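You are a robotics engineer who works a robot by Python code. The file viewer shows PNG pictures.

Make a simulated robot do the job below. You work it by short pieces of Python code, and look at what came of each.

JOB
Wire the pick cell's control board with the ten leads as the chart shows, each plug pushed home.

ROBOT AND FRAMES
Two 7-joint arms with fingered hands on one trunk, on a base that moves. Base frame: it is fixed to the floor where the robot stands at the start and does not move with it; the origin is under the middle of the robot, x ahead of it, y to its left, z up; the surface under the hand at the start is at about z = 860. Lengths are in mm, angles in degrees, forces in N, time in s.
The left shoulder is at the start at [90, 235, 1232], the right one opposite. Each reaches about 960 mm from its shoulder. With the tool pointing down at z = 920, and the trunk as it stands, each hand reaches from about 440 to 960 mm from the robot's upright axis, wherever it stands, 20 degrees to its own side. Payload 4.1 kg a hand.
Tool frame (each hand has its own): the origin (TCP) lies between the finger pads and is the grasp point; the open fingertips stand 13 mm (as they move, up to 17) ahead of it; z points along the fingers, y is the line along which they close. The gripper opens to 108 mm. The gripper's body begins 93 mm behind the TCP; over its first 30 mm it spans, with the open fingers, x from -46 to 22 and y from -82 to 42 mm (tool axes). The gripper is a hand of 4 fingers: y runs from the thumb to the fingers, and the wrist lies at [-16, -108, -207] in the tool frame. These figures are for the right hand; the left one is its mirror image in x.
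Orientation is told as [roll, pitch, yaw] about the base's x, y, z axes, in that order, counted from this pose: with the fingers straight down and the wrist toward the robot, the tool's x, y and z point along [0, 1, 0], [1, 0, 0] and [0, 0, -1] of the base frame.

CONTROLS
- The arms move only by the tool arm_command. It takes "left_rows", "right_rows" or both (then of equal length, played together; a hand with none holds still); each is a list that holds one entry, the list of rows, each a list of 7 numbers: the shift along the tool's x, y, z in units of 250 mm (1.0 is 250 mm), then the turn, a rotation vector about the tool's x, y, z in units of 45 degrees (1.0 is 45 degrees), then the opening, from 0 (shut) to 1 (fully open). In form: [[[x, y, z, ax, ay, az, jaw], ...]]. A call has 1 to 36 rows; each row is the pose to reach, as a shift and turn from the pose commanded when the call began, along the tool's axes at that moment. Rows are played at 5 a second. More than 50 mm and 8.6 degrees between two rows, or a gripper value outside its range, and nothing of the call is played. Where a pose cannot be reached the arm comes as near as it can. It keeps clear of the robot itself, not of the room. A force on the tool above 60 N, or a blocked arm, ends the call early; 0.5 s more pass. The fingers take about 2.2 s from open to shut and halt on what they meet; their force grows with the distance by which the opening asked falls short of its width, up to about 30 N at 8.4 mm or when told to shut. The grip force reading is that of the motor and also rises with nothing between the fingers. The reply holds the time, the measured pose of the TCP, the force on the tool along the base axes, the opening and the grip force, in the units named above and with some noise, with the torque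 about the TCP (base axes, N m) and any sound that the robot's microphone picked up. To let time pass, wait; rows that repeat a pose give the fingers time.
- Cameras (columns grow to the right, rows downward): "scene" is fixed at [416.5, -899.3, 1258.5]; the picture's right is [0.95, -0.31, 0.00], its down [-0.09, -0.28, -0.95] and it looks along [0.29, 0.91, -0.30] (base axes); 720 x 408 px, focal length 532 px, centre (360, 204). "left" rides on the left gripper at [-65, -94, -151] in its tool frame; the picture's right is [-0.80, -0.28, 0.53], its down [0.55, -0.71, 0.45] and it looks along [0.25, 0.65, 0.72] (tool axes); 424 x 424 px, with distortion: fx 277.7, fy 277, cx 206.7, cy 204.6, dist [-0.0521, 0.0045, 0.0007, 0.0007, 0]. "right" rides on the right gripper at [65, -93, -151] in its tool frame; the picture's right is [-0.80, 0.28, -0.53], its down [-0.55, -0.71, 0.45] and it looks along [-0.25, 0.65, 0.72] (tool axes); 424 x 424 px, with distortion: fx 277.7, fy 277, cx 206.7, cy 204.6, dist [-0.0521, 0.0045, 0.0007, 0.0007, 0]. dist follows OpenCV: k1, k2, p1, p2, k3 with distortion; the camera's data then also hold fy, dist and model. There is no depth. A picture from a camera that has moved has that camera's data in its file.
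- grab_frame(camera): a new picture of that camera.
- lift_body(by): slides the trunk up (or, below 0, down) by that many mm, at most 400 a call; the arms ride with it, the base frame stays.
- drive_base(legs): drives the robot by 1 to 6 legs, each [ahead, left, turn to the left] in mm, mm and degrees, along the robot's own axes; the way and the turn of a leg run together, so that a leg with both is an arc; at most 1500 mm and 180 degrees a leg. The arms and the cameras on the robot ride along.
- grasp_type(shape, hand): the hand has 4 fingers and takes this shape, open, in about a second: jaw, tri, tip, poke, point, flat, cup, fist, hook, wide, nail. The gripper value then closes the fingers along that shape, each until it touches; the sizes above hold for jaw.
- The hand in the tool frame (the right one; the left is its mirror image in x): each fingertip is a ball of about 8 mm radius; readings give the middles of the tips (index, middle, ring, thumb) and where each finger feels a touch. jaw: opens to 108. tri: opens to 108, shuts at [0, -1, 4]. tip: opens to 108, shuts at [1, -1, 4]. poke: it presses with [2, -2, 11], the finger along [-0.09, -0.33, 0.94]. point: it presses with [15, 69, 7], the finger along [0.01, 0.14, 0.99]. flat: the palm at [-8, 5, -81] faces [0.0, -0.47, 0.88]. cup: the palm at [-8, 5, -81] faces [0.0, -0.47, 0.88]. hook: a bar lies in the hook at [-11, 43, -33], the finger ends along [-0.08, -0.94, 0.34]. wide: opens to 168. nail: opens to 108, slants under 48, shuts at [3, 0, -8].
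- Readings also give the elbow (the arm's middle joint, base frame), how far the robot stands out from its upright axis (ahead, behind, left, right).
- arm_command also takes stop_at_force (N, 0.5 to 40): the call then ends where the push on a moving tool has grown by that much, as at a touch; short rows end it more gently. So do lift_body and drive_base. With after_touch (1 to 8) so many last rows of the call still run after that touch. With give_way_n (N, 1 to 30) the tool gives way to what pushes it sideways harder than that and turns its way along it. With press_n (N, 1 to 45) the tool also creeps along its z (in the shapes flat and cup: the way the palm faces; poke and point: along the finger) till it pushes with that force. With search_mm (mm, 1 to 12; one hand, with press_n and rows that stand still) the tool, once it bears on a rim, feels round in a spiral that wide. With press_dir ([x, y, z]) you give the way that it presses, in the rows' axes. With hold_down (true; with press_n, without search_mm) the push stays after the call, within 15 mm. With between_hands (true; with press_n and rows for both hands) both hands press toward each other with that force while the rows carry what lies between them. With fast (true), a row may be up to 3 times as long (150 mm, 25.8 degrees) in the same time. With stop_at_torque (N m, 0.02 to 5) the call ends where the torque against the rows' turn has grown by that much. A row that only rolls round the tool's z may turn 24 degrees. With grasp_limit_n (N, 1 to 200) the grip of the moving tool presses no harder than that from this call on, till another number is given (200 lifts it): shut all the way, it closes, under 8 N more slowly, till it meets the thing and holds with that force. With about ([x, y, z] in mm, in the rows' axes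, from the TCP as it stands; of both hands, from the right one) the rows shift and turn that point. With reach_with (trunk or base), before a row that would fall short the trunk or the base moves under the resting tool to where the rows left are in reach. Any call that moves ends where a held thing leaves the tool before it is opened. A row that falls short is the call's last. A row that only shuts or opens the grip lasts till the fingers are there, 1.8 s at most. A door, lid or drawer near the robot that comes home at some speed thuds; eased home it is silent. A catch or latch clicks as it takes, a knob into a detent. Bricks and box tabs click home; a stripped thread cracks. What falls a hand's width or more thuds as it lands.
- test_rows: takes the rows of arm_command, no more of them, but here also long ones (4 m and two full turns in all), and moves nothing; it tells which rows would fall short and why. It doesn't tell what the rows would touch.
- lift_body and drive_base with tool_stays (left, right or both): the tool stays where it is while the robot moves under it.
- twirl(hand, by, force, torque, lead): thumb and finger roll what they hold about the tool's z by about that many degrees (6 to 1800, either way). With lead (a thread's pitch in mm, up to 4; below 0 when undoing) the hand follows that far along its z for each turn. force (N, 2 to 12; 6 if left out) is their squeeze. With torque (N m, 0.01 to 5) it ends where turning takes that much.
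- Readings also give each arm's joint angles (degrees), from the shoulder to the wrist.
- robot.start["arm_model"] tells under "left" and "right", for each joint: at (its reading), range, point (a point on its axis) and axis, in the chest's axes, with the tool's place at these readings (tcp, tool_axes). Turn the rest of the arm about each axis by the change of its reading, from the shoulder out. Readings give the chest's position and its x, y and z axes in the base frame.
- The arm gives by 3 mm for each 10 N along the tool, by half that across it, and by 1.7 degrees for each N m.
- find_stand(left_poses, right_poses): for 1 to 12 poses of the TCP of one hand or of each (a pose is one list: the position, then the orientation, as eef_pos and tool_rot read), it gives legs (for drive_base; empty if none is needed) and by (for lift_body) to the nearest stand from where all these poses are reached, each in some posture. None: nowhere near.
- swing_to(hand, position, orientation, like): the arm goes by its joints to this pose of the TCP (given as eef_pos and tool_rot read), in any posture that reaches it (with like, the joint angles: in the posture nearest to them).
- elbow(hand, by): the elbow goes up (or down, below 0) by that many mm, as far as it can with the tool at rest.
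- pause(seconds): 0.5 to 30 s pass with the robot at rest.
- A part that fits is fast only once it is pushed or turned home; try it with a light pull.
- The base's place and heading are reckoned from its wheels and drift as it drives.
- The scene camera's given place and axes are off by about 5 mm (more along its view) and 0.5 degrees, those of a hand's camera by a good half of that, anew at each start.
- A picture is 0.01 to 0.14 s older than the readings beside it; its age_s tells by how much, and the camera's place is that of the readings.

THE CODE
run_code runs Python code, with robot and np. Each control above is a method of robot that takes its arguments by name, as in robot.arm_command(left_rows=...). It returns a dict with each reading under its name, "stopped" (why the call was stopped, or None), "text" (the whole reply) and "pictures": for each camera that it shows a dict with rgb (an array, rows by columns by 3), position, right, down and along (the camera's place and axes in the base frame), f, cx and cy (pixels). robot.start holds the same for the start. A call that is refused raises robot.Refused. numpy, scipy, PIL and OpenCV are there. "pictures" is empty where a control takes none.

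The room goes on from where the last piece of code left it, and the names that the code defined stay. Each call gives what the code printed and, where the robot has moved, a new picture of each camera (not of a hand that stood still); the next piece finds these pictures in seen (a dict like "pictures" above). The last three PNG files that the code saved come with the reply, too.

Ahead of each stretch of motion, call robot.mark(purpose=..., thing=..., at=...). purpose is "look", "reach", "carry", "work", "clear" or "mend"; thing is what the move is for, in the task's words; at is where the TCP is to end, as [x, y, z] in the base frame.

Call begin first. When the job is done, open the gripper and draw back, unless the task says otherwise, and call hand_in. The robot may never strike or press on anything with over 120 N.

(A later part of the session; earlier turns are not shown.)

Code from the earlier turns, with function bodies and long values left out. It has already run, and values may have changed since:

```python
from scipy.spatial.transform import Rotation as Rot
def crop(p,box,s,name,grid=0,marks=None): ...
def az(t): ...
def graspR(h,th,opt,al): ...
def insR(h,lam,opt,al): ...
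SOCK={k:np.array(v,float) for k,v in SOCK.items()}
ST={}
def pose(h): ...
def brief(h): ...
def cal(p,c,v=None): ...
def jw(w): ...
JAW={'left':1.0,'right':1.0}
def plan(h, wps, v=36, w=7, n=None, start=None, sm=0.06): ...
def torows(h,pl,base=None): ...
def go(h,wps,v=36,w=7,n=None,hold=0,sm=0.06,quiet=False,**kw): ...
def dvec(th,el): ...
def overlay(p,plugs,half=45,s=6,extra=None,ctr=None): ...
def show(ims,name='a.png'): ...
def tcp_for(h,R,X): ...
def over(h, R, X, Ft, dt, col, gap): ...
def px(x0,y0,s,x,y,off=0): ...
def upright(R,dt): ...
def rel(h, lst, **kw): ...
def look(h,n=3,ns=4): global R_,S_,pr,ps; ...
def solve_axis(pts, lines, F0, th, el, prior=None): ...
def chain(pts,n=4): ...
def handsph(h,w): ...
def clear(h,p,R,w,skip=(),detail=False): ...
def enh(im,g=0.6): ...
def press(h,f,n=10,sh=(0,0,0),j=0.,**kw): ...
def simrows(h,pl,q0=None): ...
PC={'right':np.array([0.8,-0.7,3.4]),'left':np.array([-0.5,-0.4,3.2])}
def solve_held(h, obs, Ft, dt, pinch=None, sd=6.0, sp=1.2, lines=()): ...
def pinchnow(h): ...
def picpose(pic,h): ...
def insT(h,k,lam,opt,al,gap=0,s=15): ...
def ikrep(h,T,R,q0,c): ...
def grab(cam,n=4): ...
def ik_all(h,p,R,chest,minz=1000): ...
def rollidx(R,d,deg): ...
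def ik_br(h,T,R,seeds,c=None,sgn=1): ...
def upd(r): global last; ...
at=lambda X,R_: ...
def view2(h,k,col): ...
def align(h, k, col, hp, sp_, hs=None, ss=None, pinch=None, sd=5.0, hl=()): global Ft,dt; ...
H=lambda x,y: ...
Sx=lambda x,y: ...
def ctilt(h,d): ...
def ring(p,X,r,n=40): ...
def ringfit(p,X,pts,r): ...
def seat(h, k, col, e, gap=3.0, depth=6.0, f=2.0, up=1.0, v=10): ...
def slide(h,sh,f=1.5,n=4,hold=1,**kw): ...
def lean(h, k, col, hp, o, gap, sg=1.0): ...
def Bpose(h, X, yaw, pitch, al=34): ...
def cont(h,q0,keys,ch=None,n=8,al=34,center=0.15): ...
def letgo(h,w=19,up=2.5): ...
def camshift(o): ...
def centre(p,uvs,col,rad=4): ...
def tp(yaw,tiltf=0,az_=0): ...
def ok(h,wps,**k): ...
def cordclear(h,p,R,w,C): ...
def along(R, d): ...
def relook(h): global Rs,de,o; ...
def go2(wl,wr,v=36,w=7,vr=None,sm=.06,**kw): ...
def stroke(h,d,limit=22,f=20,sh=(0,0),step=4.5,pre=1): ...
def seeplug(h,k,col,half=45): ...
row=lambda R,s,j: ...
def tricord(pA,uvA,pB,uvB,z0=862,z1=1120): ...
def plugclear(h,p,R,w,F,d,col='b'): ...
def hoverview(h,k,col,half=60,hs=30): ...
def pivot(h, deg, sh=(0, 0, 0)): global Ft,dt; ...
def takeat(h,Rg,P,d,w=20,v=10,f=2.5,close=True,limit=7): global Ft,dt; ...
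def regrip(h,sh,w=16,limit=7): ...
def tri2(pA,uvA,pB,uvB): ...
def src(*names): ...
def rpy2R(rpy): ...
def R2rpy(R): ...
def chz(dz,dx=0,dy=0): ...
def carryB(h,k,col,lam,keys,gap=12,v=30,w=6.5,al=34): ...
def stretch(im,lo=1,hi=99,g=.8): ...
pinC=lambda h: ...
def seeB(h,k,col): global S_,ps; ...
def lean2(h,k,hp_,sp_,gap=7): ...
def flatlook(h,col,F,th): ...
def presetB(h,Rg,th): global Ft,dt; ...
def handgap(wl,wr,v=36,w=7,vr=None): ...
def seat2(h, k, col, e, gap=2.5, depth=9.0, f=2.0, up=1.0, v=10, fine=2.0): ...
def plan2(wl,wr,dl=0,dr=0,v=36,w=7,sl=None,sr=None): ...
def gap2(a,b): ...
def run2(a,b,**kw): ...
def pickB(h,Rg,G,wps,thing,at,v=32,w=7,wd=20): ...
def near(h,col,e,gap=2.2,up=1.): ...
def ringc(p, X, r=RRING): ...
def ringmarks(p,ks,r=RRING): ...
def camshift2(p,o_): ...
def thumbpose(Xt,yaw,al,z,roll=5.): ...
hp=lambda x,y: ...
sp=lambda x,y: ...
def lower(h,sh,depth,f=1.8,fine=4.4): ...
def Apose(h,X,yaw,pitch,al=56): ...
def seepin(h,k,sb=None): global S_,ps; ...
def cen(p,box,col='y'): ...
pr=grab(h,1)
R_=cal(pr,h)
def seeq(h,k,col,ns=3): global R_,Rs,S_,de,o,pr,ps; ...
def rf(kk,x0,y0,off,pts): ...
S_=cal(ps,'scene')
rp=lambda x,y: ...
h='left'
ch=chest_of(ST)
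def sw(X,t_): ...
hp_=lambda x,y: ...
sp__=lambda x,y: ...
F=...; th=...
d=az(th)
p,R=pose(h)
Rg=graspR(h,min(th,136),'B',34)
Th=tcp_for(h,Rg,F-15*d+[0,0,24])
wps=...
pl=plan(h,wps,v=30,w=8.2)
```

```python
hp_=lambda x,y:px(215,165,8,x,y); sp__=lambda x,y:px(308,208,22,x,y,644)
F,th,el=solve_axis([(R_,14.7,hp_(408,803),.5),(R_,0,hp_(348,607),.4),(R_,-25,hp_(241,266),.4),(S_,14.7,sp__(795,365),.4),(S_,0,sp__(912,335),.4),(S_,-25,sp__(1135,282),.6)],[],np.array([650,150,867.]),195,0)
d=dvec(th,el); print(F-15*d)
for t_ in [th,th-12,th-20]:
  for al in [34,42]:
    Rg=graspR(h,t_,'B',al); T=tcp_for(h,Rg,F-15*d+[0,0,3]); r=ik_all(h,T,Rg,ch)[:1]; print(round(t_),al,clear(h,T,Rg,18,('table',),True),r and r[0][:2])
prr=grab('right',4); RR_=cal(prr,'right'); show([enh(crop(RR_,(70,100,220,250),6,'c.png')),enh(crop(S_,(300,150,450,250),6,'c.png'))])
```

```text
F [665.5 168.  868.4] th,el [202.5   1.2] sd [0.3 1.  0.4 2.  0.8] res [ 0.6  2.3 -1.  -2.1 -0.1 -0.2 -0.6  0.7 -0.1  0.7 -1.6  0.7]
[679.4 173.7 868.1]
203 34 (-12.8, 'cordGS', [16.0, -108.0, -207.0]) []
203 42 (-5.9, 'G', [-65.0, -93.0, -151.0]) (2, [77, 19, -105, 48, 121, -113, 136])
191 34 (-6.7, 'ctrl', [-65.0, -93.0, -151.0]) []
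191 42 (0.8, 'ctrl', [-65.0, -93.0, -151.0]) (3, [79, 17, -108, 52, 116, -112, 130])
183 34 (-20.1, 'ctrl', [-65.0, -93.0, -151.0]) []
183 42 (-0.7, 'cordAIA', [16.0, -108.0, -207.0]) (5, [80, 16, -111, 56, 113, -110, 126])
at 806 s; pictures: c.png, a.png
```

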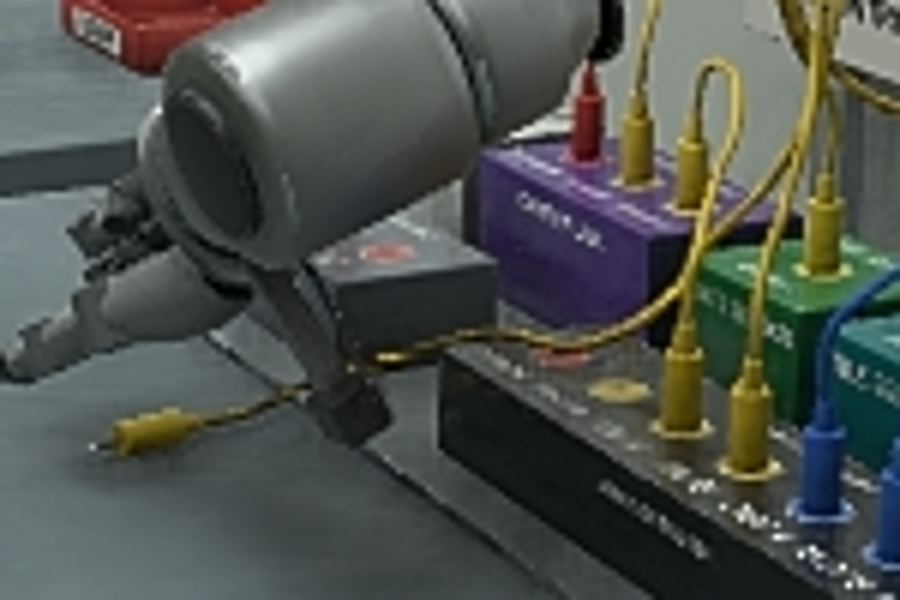

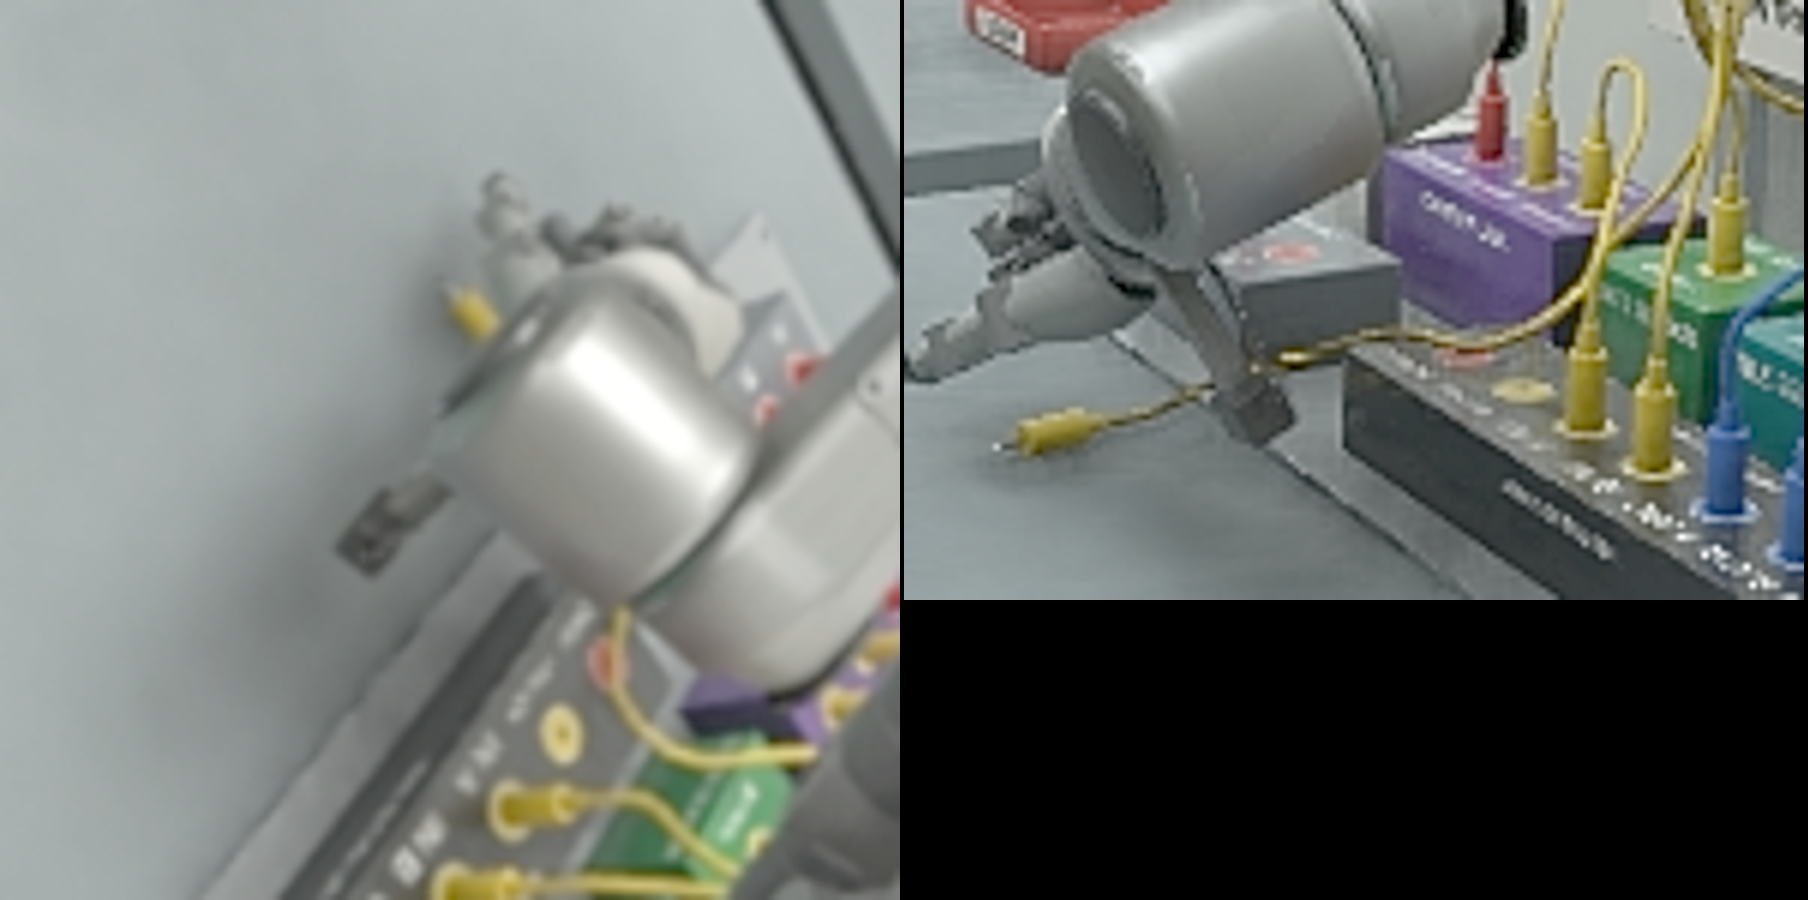

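```python
p,R=pose('left')
wl=[(p+[-12,10,45],rpy2R([44,0,62]),jw(19)),(np.array([620,270,985.]),rpy2R([18,0,125]),jw(19)),(np.array([630,340,1010.]),rpy2R([18,0,195]),jw(19)),(np.array([660,400,1010.]),rpy2R([45,0,255]),jw(19))]
Rg=graspR('right',th,'A',74); G=F-15*d; G[2]=867.2; Th=G+[0,0,32]; print(R2rpy(Rg))
wr=[(np.array([670,20,1060.]),rpy2R([0,0,110]),jw(30)),(Th+[0,-5,25],Rg,jw(23)),(Th,Rg,jw(23))]
a,b=plan2(wl,wr,dr=14,v=32,w=8.2); print(len(a),gap2(a,b)); simrows('left',a); q=simrows('right',b)
print(min([clear('left',x,y,19,(),True) for x,y,j in a[3:]]),[clear('right',x,y,48,('table',),True)[:2] for x,y,j in b[14:]])
t=robot.test_rows(left_rows=[torows('left',a)],right_rows=[torows('right',b)]); print(t['text'].split('\n')[0])
for lam in [135,145,155]:
    T,Ri=insT('right','AT',lam,'A',72,gap=0,s=15); print(lam,clear('right',T,Ri,48,skip=('ctrl',),detail=True),ikrep('right',T,Ri,q,ch))
```

```text
[ 16.    0.  112.5]
33 [242, 239, 239, 246, 257, 270, 284, 299, 315, 331, 347, 364, 385, 407, 424, 426, 421, 416, 409, 388, 365, 341, 317, 294, 272, 252, 234, 217, 198, 179, 163, 154, 152]
sim: q [56, 98, -98, 109, 4, 32, -1] worst 0 minmarg 12 arm 78 maxstep 8 elbow [ 287.  608. 1359.]
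sim: q [80, 2, -108, 34, -26, 67, 97] worst 0 minmarg 25 arm 74 maxstep 10 elbow [ 574. -132. 1203.]
(65.2, 'table', [-1.0, -18.0, 2.0]) [(280.6, 'cordAOC'), (268.2, 'cordAOC'), (252.5, 'cordAOC'), (234.2, 'cordAOC'), (218.9, 'cordAOC'), (205.4, 'cordAOB'), (191.9, 'cordAOB'), (179.0, 'cordAOA'), (167.8, 'cordAIB'), (155.8, 'cordAIB'), (144.7, 'cordAIA'), (134.1, 'cordAIA'), (127.2, 'cordAIA'), (119.0, 'ctrl'), (102.3, 'ctrl'), (87.7, 'ctrl'), (69.5, 'psu'), (54.7, 'psu'), (50.6, 'psu')]
left hand would fall short: row 25, 26, 27, 28, 29, 30, 31, 32, 33 (row 25: joint 3, 7 at its end (1 is at the shoulder); short by 2.0 mm and 54.0 degrees; another posture of the arm reaches the last pose; with reach_with the robot looks for a place from which the rows are in reach)
135 (19.0, 'plugAIA', [1.0, -32.0, 2.0]) e 0/0 mg 27 q [64, 7, -99, 74, -9, -88, 39] elb [ 547. -190. 1110.] arm 86
145 (13.6, 'plugAIA', [1.0, -32.0, 2.0]) e 0/0 mg 35 q [59, 12, -95, 79, -18, -79, 34] elb [ 540. -232. 1094.] arm 86
155 (8.0, 'plugAIA', [1.0, -32.0, 2.0]) e 0/0 mg 40 q [56, 17, -92, 83, -25, -68, 30] elb [ 531. -272. 1084.] arm 86
at 806 s; pictures: scene
```

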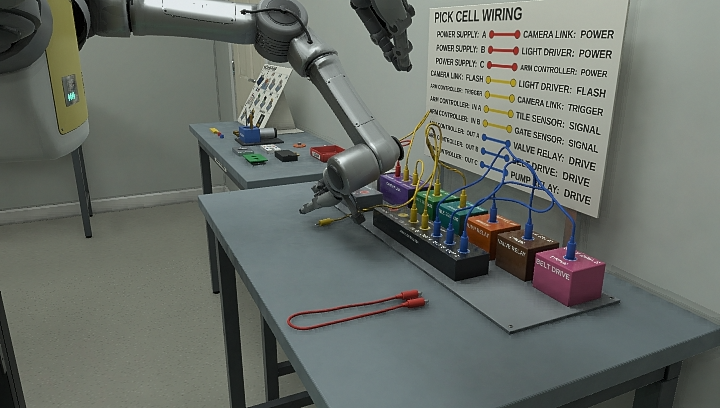

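```python
def trial(h,wps,**k):
    rows=torows(h,plan(h,wps,**k)); t=robot.test_rows(**{h+'_rows':[rows]}); return len(rows),t['text'].split('\n')[0][:150]
for r1,r2,r3,X2,X3 in [(18,0,20,(640,260,960),(680,330,980)),(18,-10,0,(640,260,960),(680,330,980)),(25,25,45,(650,250,970),(690,300,990)),(30,35,55,(650,230,980),(700,290,1000))]:
    wl=[(p+[-12,10,45],rpy2R([44,0,62]),jw(19)),(np.array([630,230,960.]),rpy2R([r1,0,125]),jw(19)),(np.array(X2,float),rpy2R([r2,0,190]),jw(19)),(np.array(X3,float),rpy2R([r3,0,250]),jw(19))]
    print(r1,r2,r3,trial('left',wl,v=32,w=8.2)); simrows('left',plan('left',wl,v=32,w=8.2))
```

```text
18 0 20 (29, 'left hand would fall short: row 25, 26, 27, 28, 29 (row 25: joint 3, 7 at its end (1 is at the shoulder); short by 3.0 mm and 59.0 degrees; another po')
sim: q [70, 82, -103, 94, -28, 46, 48] worst 0 minmarg 12 arm 77 maxstep 7 elbow [ 395.  572. 1337.]
18 -10 0 (29, 'left hand would fall short: row 25, 26, 27, 28, 29 (row 25: joint 3, 7 at its end (1 is at the shoulder); short by 5.0 mm and 77.0 degrees; another po')
sim: q [79, 72, -110, 81, -31, 63, 65] worst 0 minmarg 12 arm 77 maxstep 7 elbow [ 455.  533. 1340.]
25 25 45 (29, 'left hand would fall short: row 25, 26, 27, 28, 29 (row 25: joint 5, 7 at its end (1 is at the shoulder); short by 2.0 mm and 18.0 degrees; another po')
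sim: q [52, 87, -88, 108, -10, 25, 13] worst 0 minmarg 11 arm 76 maxstep 8 elbow [ 343.  597. 1306.]
30 35 55 (28, 'left hand would fall short: row 24, 25, 26, 27, 28 (row 24: joint 3, 5 at its end (1 is at the shoulder); short by 4.0 mm and 88.0 degrees; another po')
sim: q [41, 86, -77, 112, 2, 21, -7] worst 0 minmarg 10 arm 59 maxstep 8 elbow [ 326.  602. 1281.]
at 806 s; pictures: scene
```

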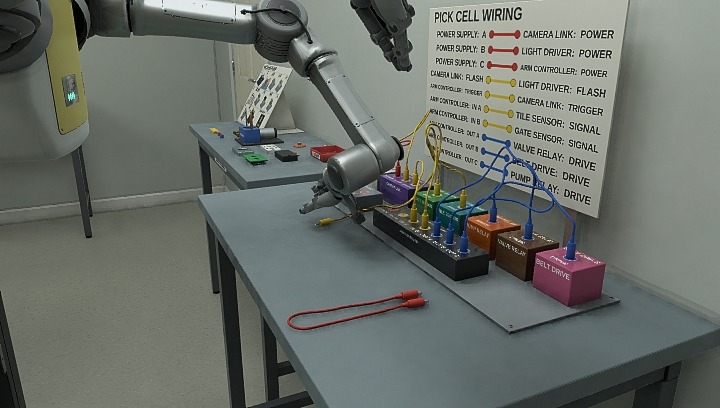

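```python
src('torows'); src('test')
wl=[(p+[-12,10,45],rpy2R([44,0,62]),jw(19)),(np.array([630,230,960.]),rpy2R([20,0,125]),jw(19)),(np.array([650,290,980.]),rpy2R([20,0,195]),jw(19)),(np.array([670,370,1000.]),rpy2R([45,0,255]),jw(19))]
rows=np.array(torows('left',plan('left',wl,v=32,w=8.2))); print((rows[20:,3:6]*45).round(),np.linalg.norm(rows[20:,3:6]*45,axis=1).round())
```

```text
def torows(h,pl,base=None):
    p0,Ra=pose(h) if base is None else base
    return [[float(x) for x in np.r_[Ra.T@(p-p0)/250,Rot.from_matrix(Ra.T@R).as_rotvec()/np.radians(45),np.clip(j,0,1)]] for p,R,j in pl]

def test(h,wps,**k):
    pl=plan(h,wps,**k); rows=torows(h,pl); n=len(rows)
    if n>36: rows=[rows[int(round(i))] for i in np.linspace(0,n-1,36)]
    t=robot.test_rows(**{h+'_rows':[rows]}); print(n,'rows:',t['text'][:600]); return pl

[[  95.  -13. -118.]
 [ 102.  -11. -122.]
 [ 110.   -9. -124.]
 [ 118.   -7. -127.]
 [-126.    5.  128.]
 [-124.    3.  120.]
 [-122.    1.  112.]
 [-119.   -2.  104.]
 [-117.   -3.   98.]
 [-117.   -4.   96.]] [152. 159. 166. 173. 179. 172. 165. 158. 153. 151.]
at 806 s; pictures: none, as the robot has not moved
```

```python
def torows(h,pl,base=None):
    p0,Ra=pose(h) if base is None else base; out=[]; prev=np.zeros(3)
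    for p,R,j in pl:
        v=Rot.from_matrix(Ra.T@R).as_rotvec(); n=np.linalg.norm(v)
        if n>1e-6:
            v2=v*(1-2*np.pi/n)
            if np.linalg.norm(v2-prev)<np.linalg.norm(v-prev): v=v2
        prev=v; out.append([float(x) for x in np.r_[Ra.T@(p-p0)/250,v/np.radians(45),np.clip(j,0,1)]])
    return out
a,b=plan2(wl,wr,dr=15,v=32,w=8.0); print(len(a),gap2(a,b)); simrows('left',a); print(min([clear('left',x,y,19,(),True) for x,y,j in a[3:]]))
t=robot.test_rows(left_rows=[torows('left',a)],right_rows=[torows('right',b)]); print(t['text'].split('\n')[0])
```

```text
34 [242, 239, 239, 244, 253, 263, 274, 286, 299, 311, 324, 339, 358, 380, 402, 418, 418, 410, 402, 378, 354, 333, 311, 288, 265, 244, 225, 209, 192, 168, 147, 131, 122, 119]
sim: q [49, 95, -89, 109, 0, 28, 3] worst 0 minmarg 11 arm 76 maxstep 7 elbow [ 298.  608. 1336.]
(63.3, 'table', [-1.0, -18.0, 2.0])
every row is in reach
at 806 s; pictures: scene
```

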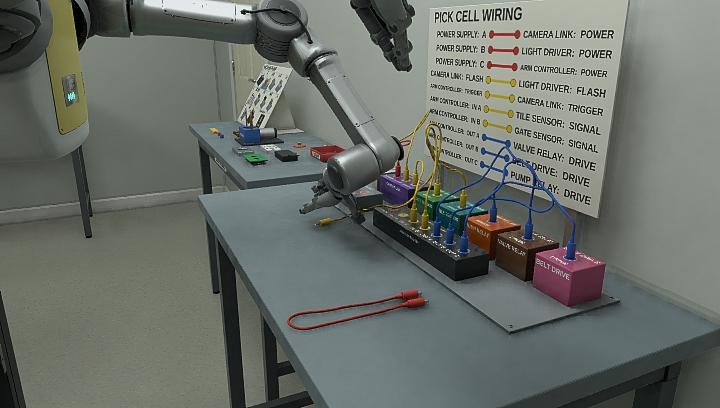

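```python
robot.mark(purpose='reach',thing='last yellow plug',at=[float(x) for x in G])
upd(robot.grasp_type(shape='nail',hand='right')); JAW['right']=1.
a,b=plan2(wl,wr,dr=15,v=32,w=8.0); run2(a,b)
h='right'; print(ST['right_fingertips']); look(h,3,4)
show([enh(overlay(R_,[(F,d,'y')],half=70,s=6)),enh(overlay(S_,[(F+[0,0,20],d,'y')],half=42,s=10))])
```

```text
34 rows every row is in reach
t 814.6 left pos [670.8, 371.2, 999.9] rot [45.1, -0.2, -105.4] F [0.0, -1.0, 0.3] T [0.04, -0.01, 0.01] open 18.9 grip 0.0 q [49.9, 95.3, -89.9, 110.5, 0.2, 27.4, 2.9] tips [0.0, 16.6, 3.7] [0.4, -18.1, 3.0] stopped None
   >> left joints allow a turn about the tool's z of: [190.0, -130.0]
   >> right joints allow a turn about the tool's z of: [70.0, -10.0]
t 814.6 right pos [680.5, 173.4, 899.8] rot [15.9, 0.0, 112.2] F [-0.4, 0.2, -0.4] T [-0.02, 0.0, 0.02] open 23.0 grip 0.2 q [80.5, 3.8, -106.3, 36.9, -27.4, 65.6, 98.4] tips [1.9, 20.3, -8.3] [-0.4, -20.5, -8.0] stopped None
   >> left joints allow a turn about the tool's z of: [190.0, -130.0]
   >> right joints allow a turn about the tool's z of: [70.0, -10.0]
[[1.9, 20.3, -8.3], [-9.3, -3.3, -50.9], [-26.8, -7.4, -58.9], [-0.4, -20.5, -8.0]]
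at 815 s; pictures: scene, right, left, a.png
```

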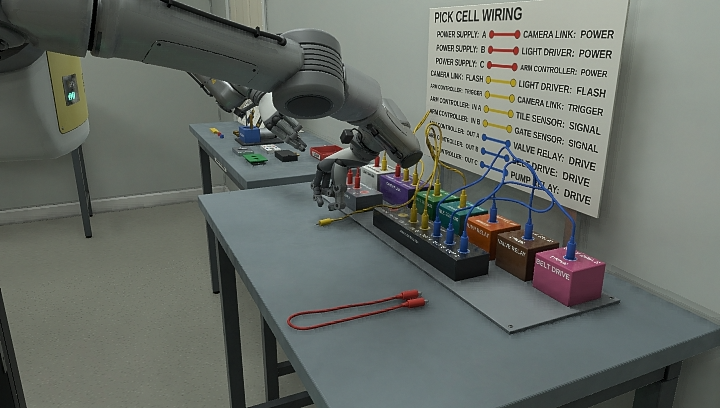

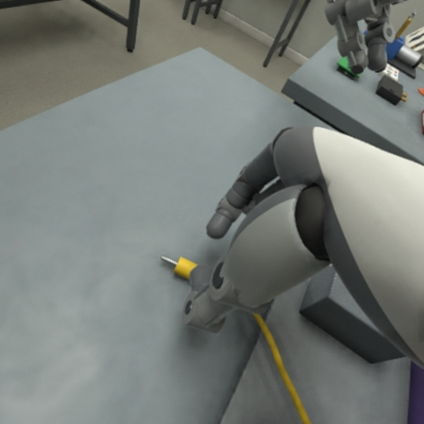

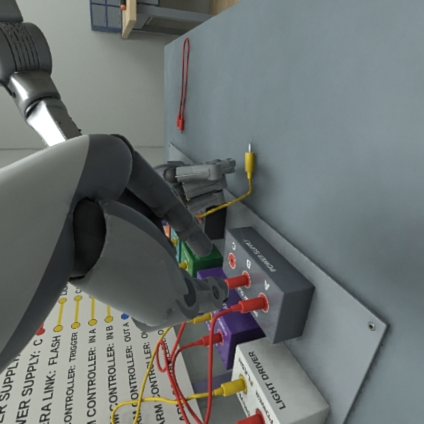

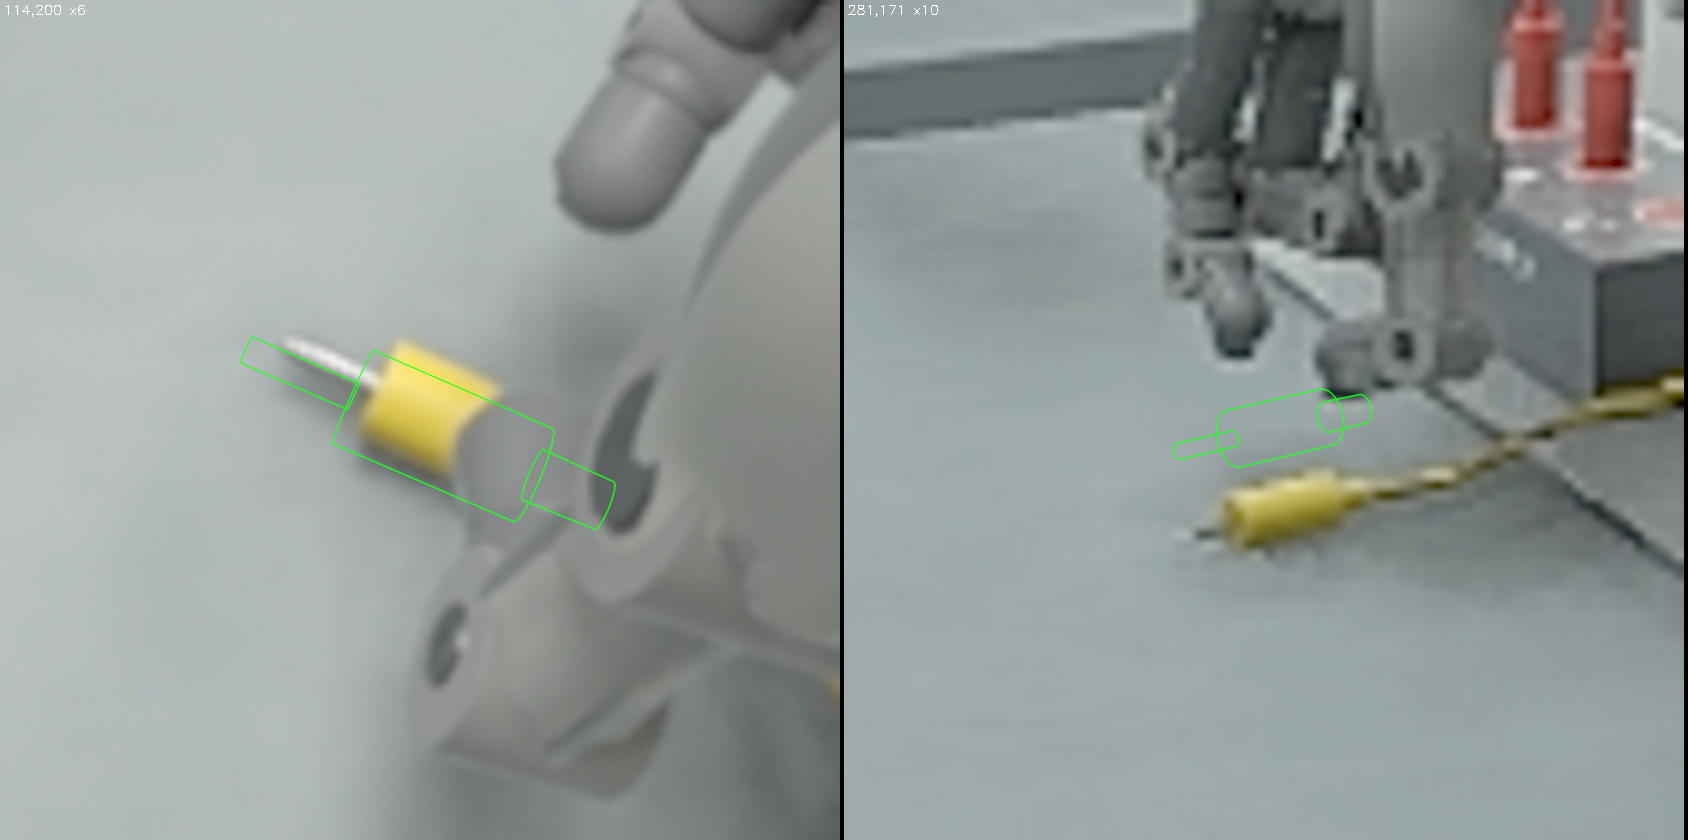

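```python
hp_=lambda x,y:px(114,200,6,x,y); sp__=lambda x,y:px(308,208,22,x,y,644)
F,th,el=solve_axis([(R_,14.7,hp_(279,338),.4),(R_,0,hp_(380,386),.3),(S_,14.7,sp__(795,365),.8),(S_,0,sp__(912,335),.8),(S_,-25,sp__(1135,282),1.)],[(R_,hp_(473,428),.3)],F,th,0,prior=lambda F,d:[(F[2]-867.2)/.3,d[2]/.015])
d=az(th); show([enh(overlay(R_,[(F,d,'y')],half=70,s=6)),enh(overlay(S_,[(F,d,'y')],half=21,s=20))])
```

```text
F [666.9 172.3 867.2] th,el [200.4  -0. ] sd [0.2 0.2 0.3 1.  0.8] res [-0.8 -0.2  0.7 -0.  -0.2  0.2  0.2  0.1 -0.6  0.1  0.2  0.  -0. ]
at 815 s; pictures: a.png
```

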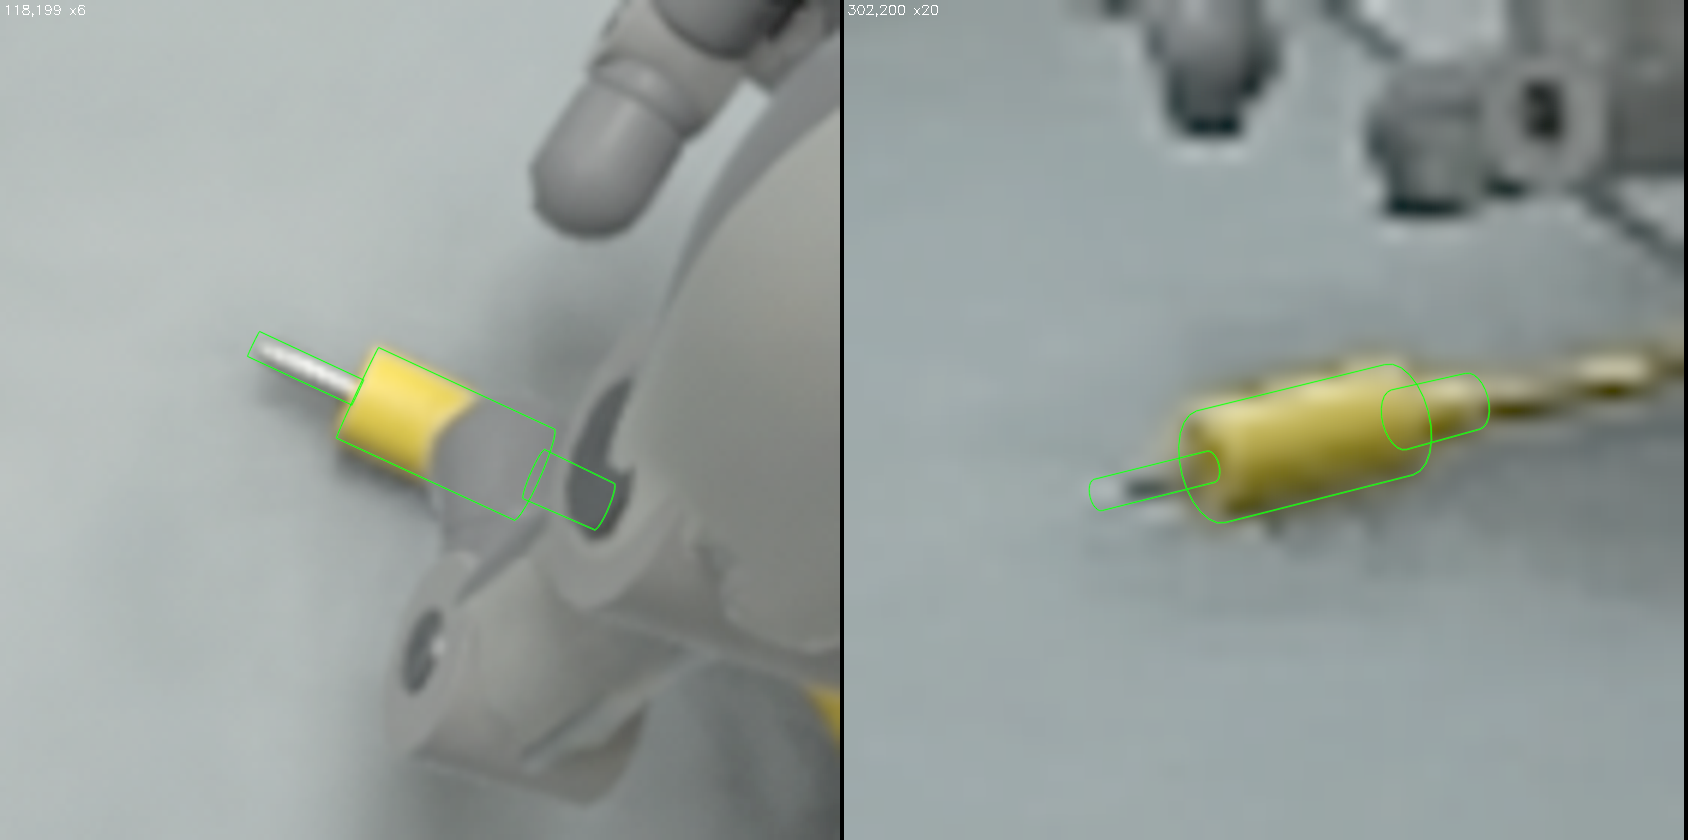

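```python
PCtip=PC['right'].copy(); PC['right']=np.array([1.5,0,-8.])
Rg=graspR(h,th,'A',74); G=F-15.5*d; G[2]=870.5; dt=Rg.T@d
p,R=picpose(pr,h); pm,_=pose(h); T=tcp_for(h,Rg,G)+(pm-p); print(clear(h,T,Rg,30,('table',),True))
go(h,[(T+[0,0,9],Rg,jw(23))],v=16,w=4,quiet=True)
rel(h,[([0,0,-z],jw(23)) for z in (3.5,7,10,12)],stop_at_force=2.5); print('down',pose(h)[0]-T,ST[h+'_ft_force'],ST['stopped'],ST[h+'_touch'])
press(h,3,n=3,grasp_limit_n=6); JAW[h]=0; ctilt(h,dt)
rel(h,[([0,0,8],0.),([0,0,16],0.)]); brief(h); ctilt(h,dt)
look(h,1,2); p,R=picpose(pr,h); Ft=PC[h]+15.5*dt; P_=[(p+R@Ft,R@dt,'y')]
show([enh(overlay(R_,P_,half=60,s=7)),enh(overlay(S_,P_,half=21,s=20))])
```

```text
(31.9, 'board', [-27.0, -2.0, -41.0])
down [ 1.1  2.4 -3. ] [-0.2, -0.8, -0.1] stopped in row 4 (right hand): the force on the tool changed by as much as was asked; the commanded pose now lies on the row's line, as far along as the tool got None
t 819.0 right pos [680.3, 176.3, 859.1] rot [16.0, -0.1, 111.0] F [1.0, -0.5, 2.8] T [0.0, -0.03, -0.01] open 9.5 grip 6.2 q [76.3, -0.5, -107.9, 28.2, -26.6, 66.9, 95.4] tips [3.4, 11.3, -8.4] [2.1, -11.6, -9.2] stopped None
   >> right_touch: [[1.0, 7.2, -6.5], -, -, [0.8, -6.0, -7.4]]
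   >> right joints allow a turn about the tool's z of: [70.0, 0.0]
moved [-1.6 -0.5 -1. ]
tilt idx 31 thumb 20 mean 26 | axial -1.8 -0.8 | touch dist 13.2 tips 23.0
t 819.8 right pos [682.0, 175.0, 875.9] rot [16.0, 0.0, 111.0] F [-0.5, 0.3, 0.0] T [0.03, -0.02, -0.02] open 9.4 grip 5.8 q [78.0, 1.6, -107.0, 32.4, -27.3, 65.8, 97.3] tips [2.3, 12.8, -8.9] [2.3, -11.4, -9.5] stopped None
   >> right_touch: [[2.3, 7.8, -7.5], -, -, [0.5, -5.7, -6.9]]
   >> right joints allow a turn about the tool's z of: [70.0, -10.0]
tilt idx 15 thumb 28 mean 21 | axial 0.4 -1.0 | touch dist 13.6 tips 24.2
at 820 s; pictures: scene, right, a.png
```

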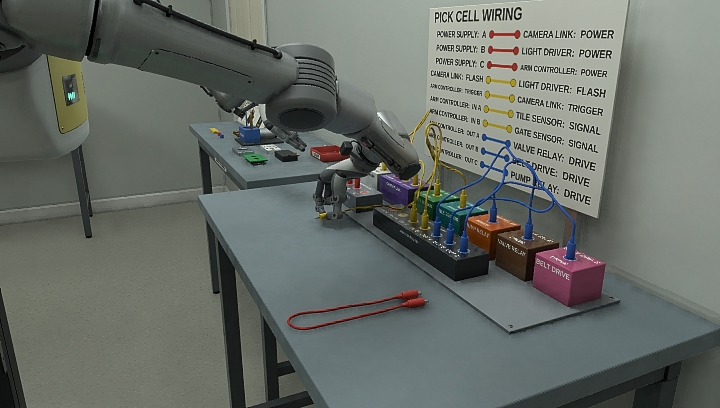

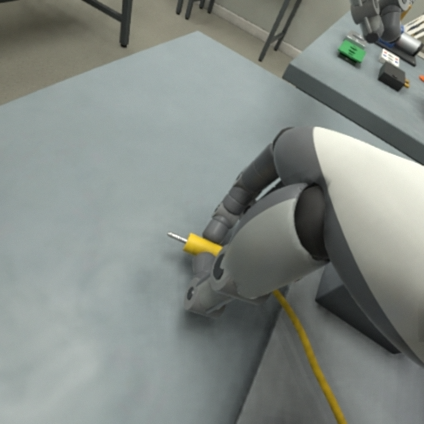

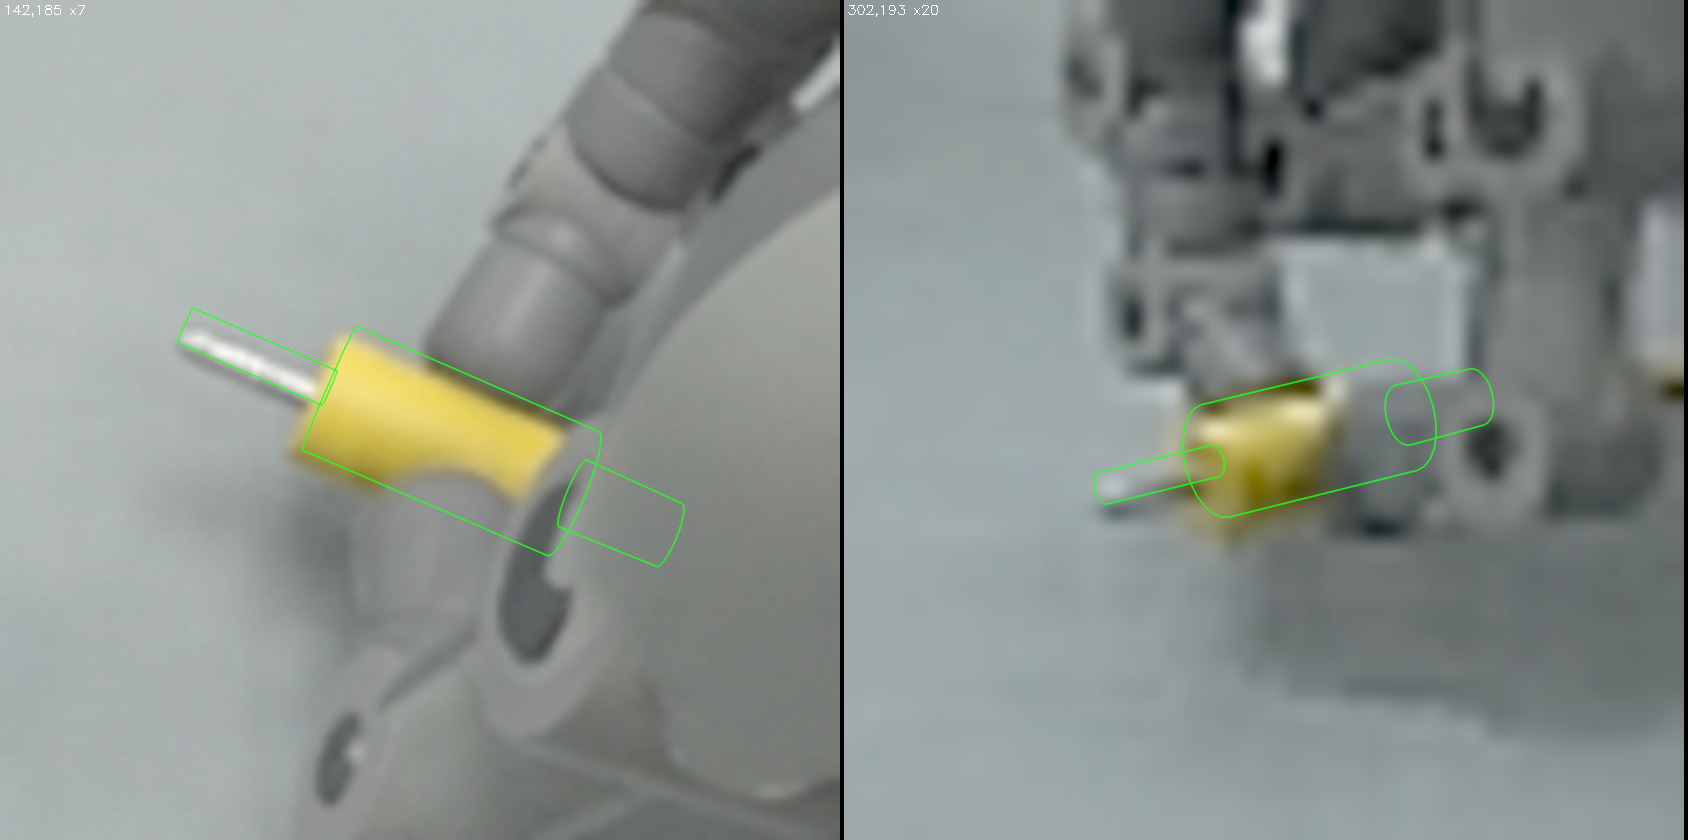

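```python
hp_=lambda x,y:px(142,185,7,x,y); PP=picpose(pr,h)
Ft,dt=solve_held(h,[(R_,PP,14.7,hp_(178,337),.5),(R_,PP,0,hp_(315,395),.4)],Ft,dt,pinch=pinchnow(h),lines=[(R_,PP,hp_(535,492),.5)]); print('s',(pinchnow(h)-Ft)@dt)
_hs=handsph; NAIL={'right'}
def handsph(h,w):
    A=_hs(h,min(w,20) if h in NAIL else w)
    if h in NAIL:
        u=max(w-10,0)/2; keep=A[A[:,2]<-30]; N=np.array(chain([(2,12+u,-8.5,8),(3,31+u*.4,-19,10),(8,44,-42,10)])+chain([(2,-12-u,-9,8.5),(0,-37-u*.4,-19,11),(-2,-44,-56,16)]))
        if h=='left': N[:,0]*=-1
        A=np.vstack([keep,N])
    return A
k='AT'; col='y'; lam=148
Ri=upright(insR(h,lam,'A',74),dt); Ti=over(h,Ri,SOCK[k],Ft,dt,col,12)
wps=[Apose(h,X,y,pt,74)+(0.,) for X,y,pt in [((700,160,918),194,20),((745,120,962),174,55),((797,75,966),152,86)]]+[(Ti,Ri,0.)]
pl=plan(h,wps,v=26,w=6.5); cl_=[clear(h,a,b,10,(),True)[:2] for a,b,j in pl]; print(cl_,clear(h,Ti-[0,0,27],Ri,16,('ctrl',),True),clear(h,Ti-[0,0,27],Ri,16,('plugAIA','cordAIA'),True))
if min(cl_)[0]>4 and ok(h,wps,v=26,w=6.5):
    robot.mark(purpose='carry',thing='yellow plug to ARM CONTROLLER: TRIGGER',at=[float(x) for x in Ti])
    go(h,wps,v=26,w=6.5); ctilt(h,dt); seeq(h,k,col)
```

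```text
F [16.2  0.5 -0.7] d [93.8  4.3 34.3] dang [ 4.1 -2.5] sd [0.4 0.9 1.3 4.  2.6] res [-0.8 -0.6  0.6  0.5 -0.4  0.7 -0.4 -0.   0.1  0.5  0.4 -0.9 -1. ]
s -16.09381153063781
[(17.1, 'table'), (24.6, 'table'), (34.5, 'table'), (43.9, 'table'), (52.1, 'table'), (56.7, 'ctrl'), (54.9, 'ctrl'), (53.2, 'ctrl'), (53.3, 'ctrl'), (52.8, 'ctrl'), (51.7, 'ctrl'), (50.5, 'ctrl'), (49.3, 'ctrl'), (49.0, 'ctrl'), (49.5, 'ctrl'), (48.3, 'cordAIA'), (36.0, 'cordAIA'), (24.9, 'cordAIA'), (20.3, 'plugAIA')] (17.1, 'plugAIA', [1.0, -27.0, -14.0]) (6.8, 'ctrl', [3.0, 32.0, -19.0])
19 rows: every row is in reach
t 824.2 right pos [819.1, 59.6, 948.3] rot [-69.9, 2.5, 58.0] F [0.6, -0.1, 0.0] T [-0.04, -0.03, 0.01] open 8.1 grip 5.7 q [100.3, 5.5, -138.7, 93.4, 16.8, -74.9, 77.2] tips [3.2, 12.1, -8.2] [2.3, -11.4, -9.5] stopped None
   >> right_touch: [[2.2, 8.4, -6.2], -, -, [0.6, -5.1, -7.3]]
   >> right joints allow a turn about the tool's z of: [100.0, -60.0]
   err [-2.7 -0.1  0. ] ang 0.1
tilt idx 31 thumb 23 mean 27 | axial -0.4 -0.6 | touch dist 13.6 tips 23.6
right 
de [0. 0. 0.] tip-sock [-1.   2.3 12.1]
scene crop [387 186] x20 off 804
at 824 s; pictures: scene, right, c.png, a.png
```

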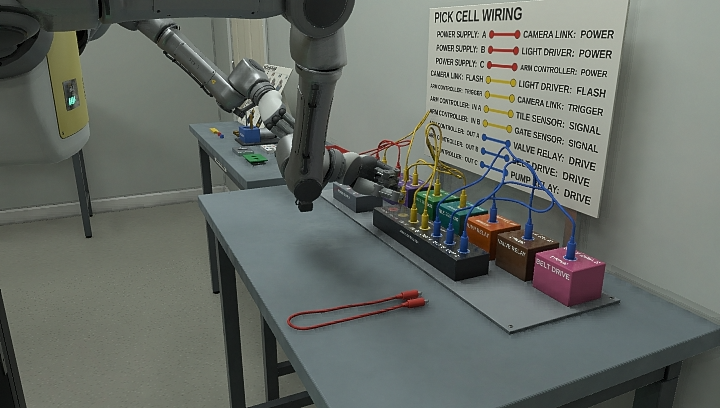

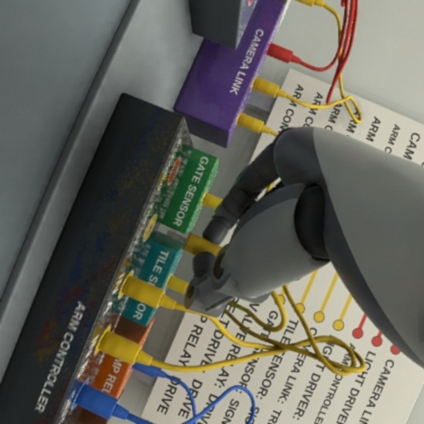

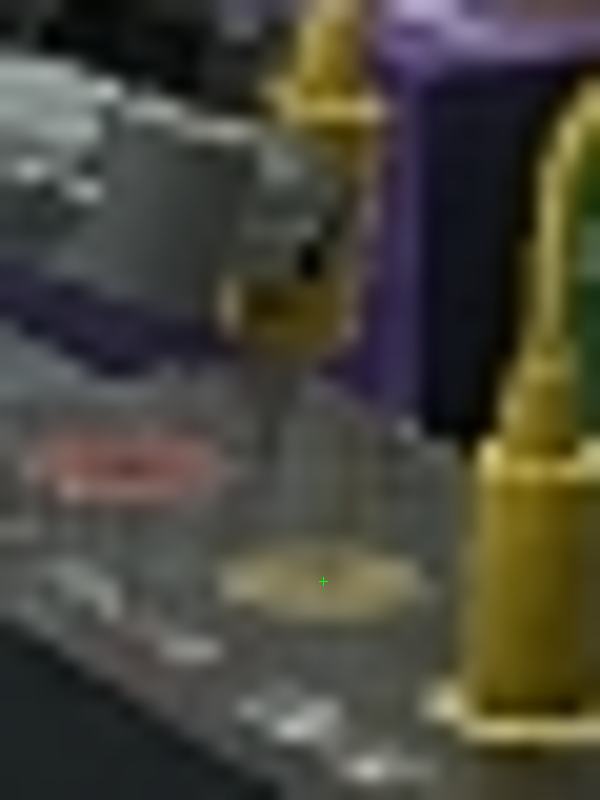

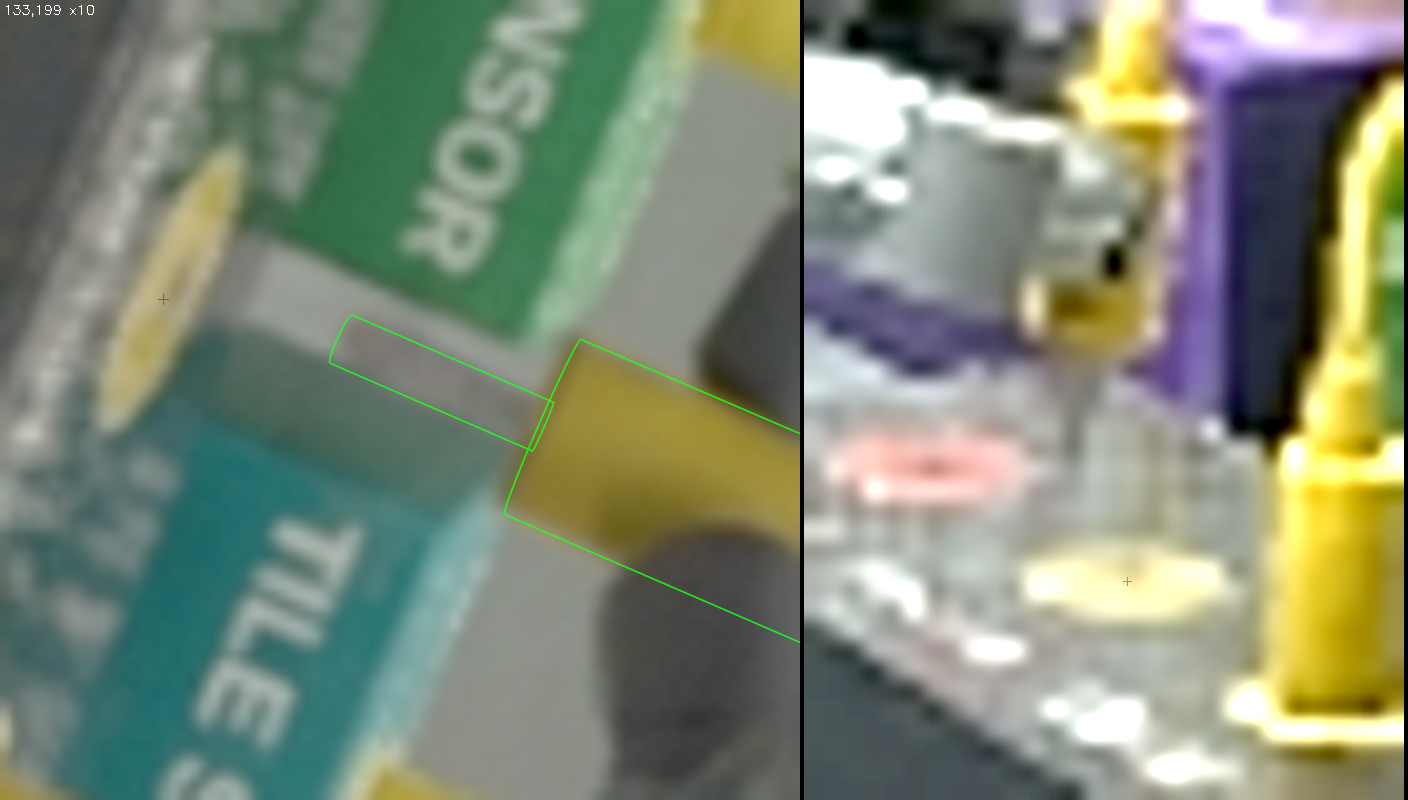

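```python
hp_=lambda x,y:px(133,199,10,x,y); sp__=lambda x,y:px(387,186,20,x,y,804)
e=align(h,k,col,[(14.7,hp_(340,340),.7),(0,hp_(544,426),.35)],[(0,sp__(1088,335),.3),(14.7,sp__(1071,462),np.array([.35,.8]))],hs=[(SOCK[k],hp_(173,287))],ss=sp__(1125,580),hl=[(hp_(790,528),.5)]); print(Ft,dt)
if np.linalg.norm(e[:2])<8:
    robot.mark(purpose='work',thing='yellow plug into ARM CONTROLLER: TRIGGER',at=[823.,58.,921.])
    near(h,col,e,gap=2.6,up=.9); brief(h); seeq(h,k,col)
```

```text
e [  7.1  -0.9 -12.6] sd [0.7 0.4 0.3] dir [-10.8  -1.8 -99.4] delta [-1.4 -1.  -0.1] maxres 1.7
[16.6 -0.4 -2.1] [ 1.  -0.   0.3]
tilt idx 38 thumb 29 mean 33 | axial -0.4 -0.4 | touch dist 14.5 tips 23.6
t 826.1 right pos [823.5, 58.0, 937.2] rot [-74.1, -1.1, 57.7] F [0.5, -0.2, -0.1] T [0.02, -0.02, 0.01] open 8.1 grip 5.7 q [93.2, 6.9, -135.2, 89.6, 9.7, -81.5, 73.2] tips [3.2, 12.1, -8.2] [2.3, -11.4, -9.5] stopped None
   >> right_touch: [[2.0, 8.7, -5.8], -, -, [1.2, -5.8, -6.6]]
   >> right joints allow a turn about the tool's z of: [90.0, -70.0]
right 
de [0. 0. 0.] tip-sock [1.9 0.4 0.8]
scene crop [387 186] x20 off 804
at 826 s; pictures: scene, right, c.png, a.png
```

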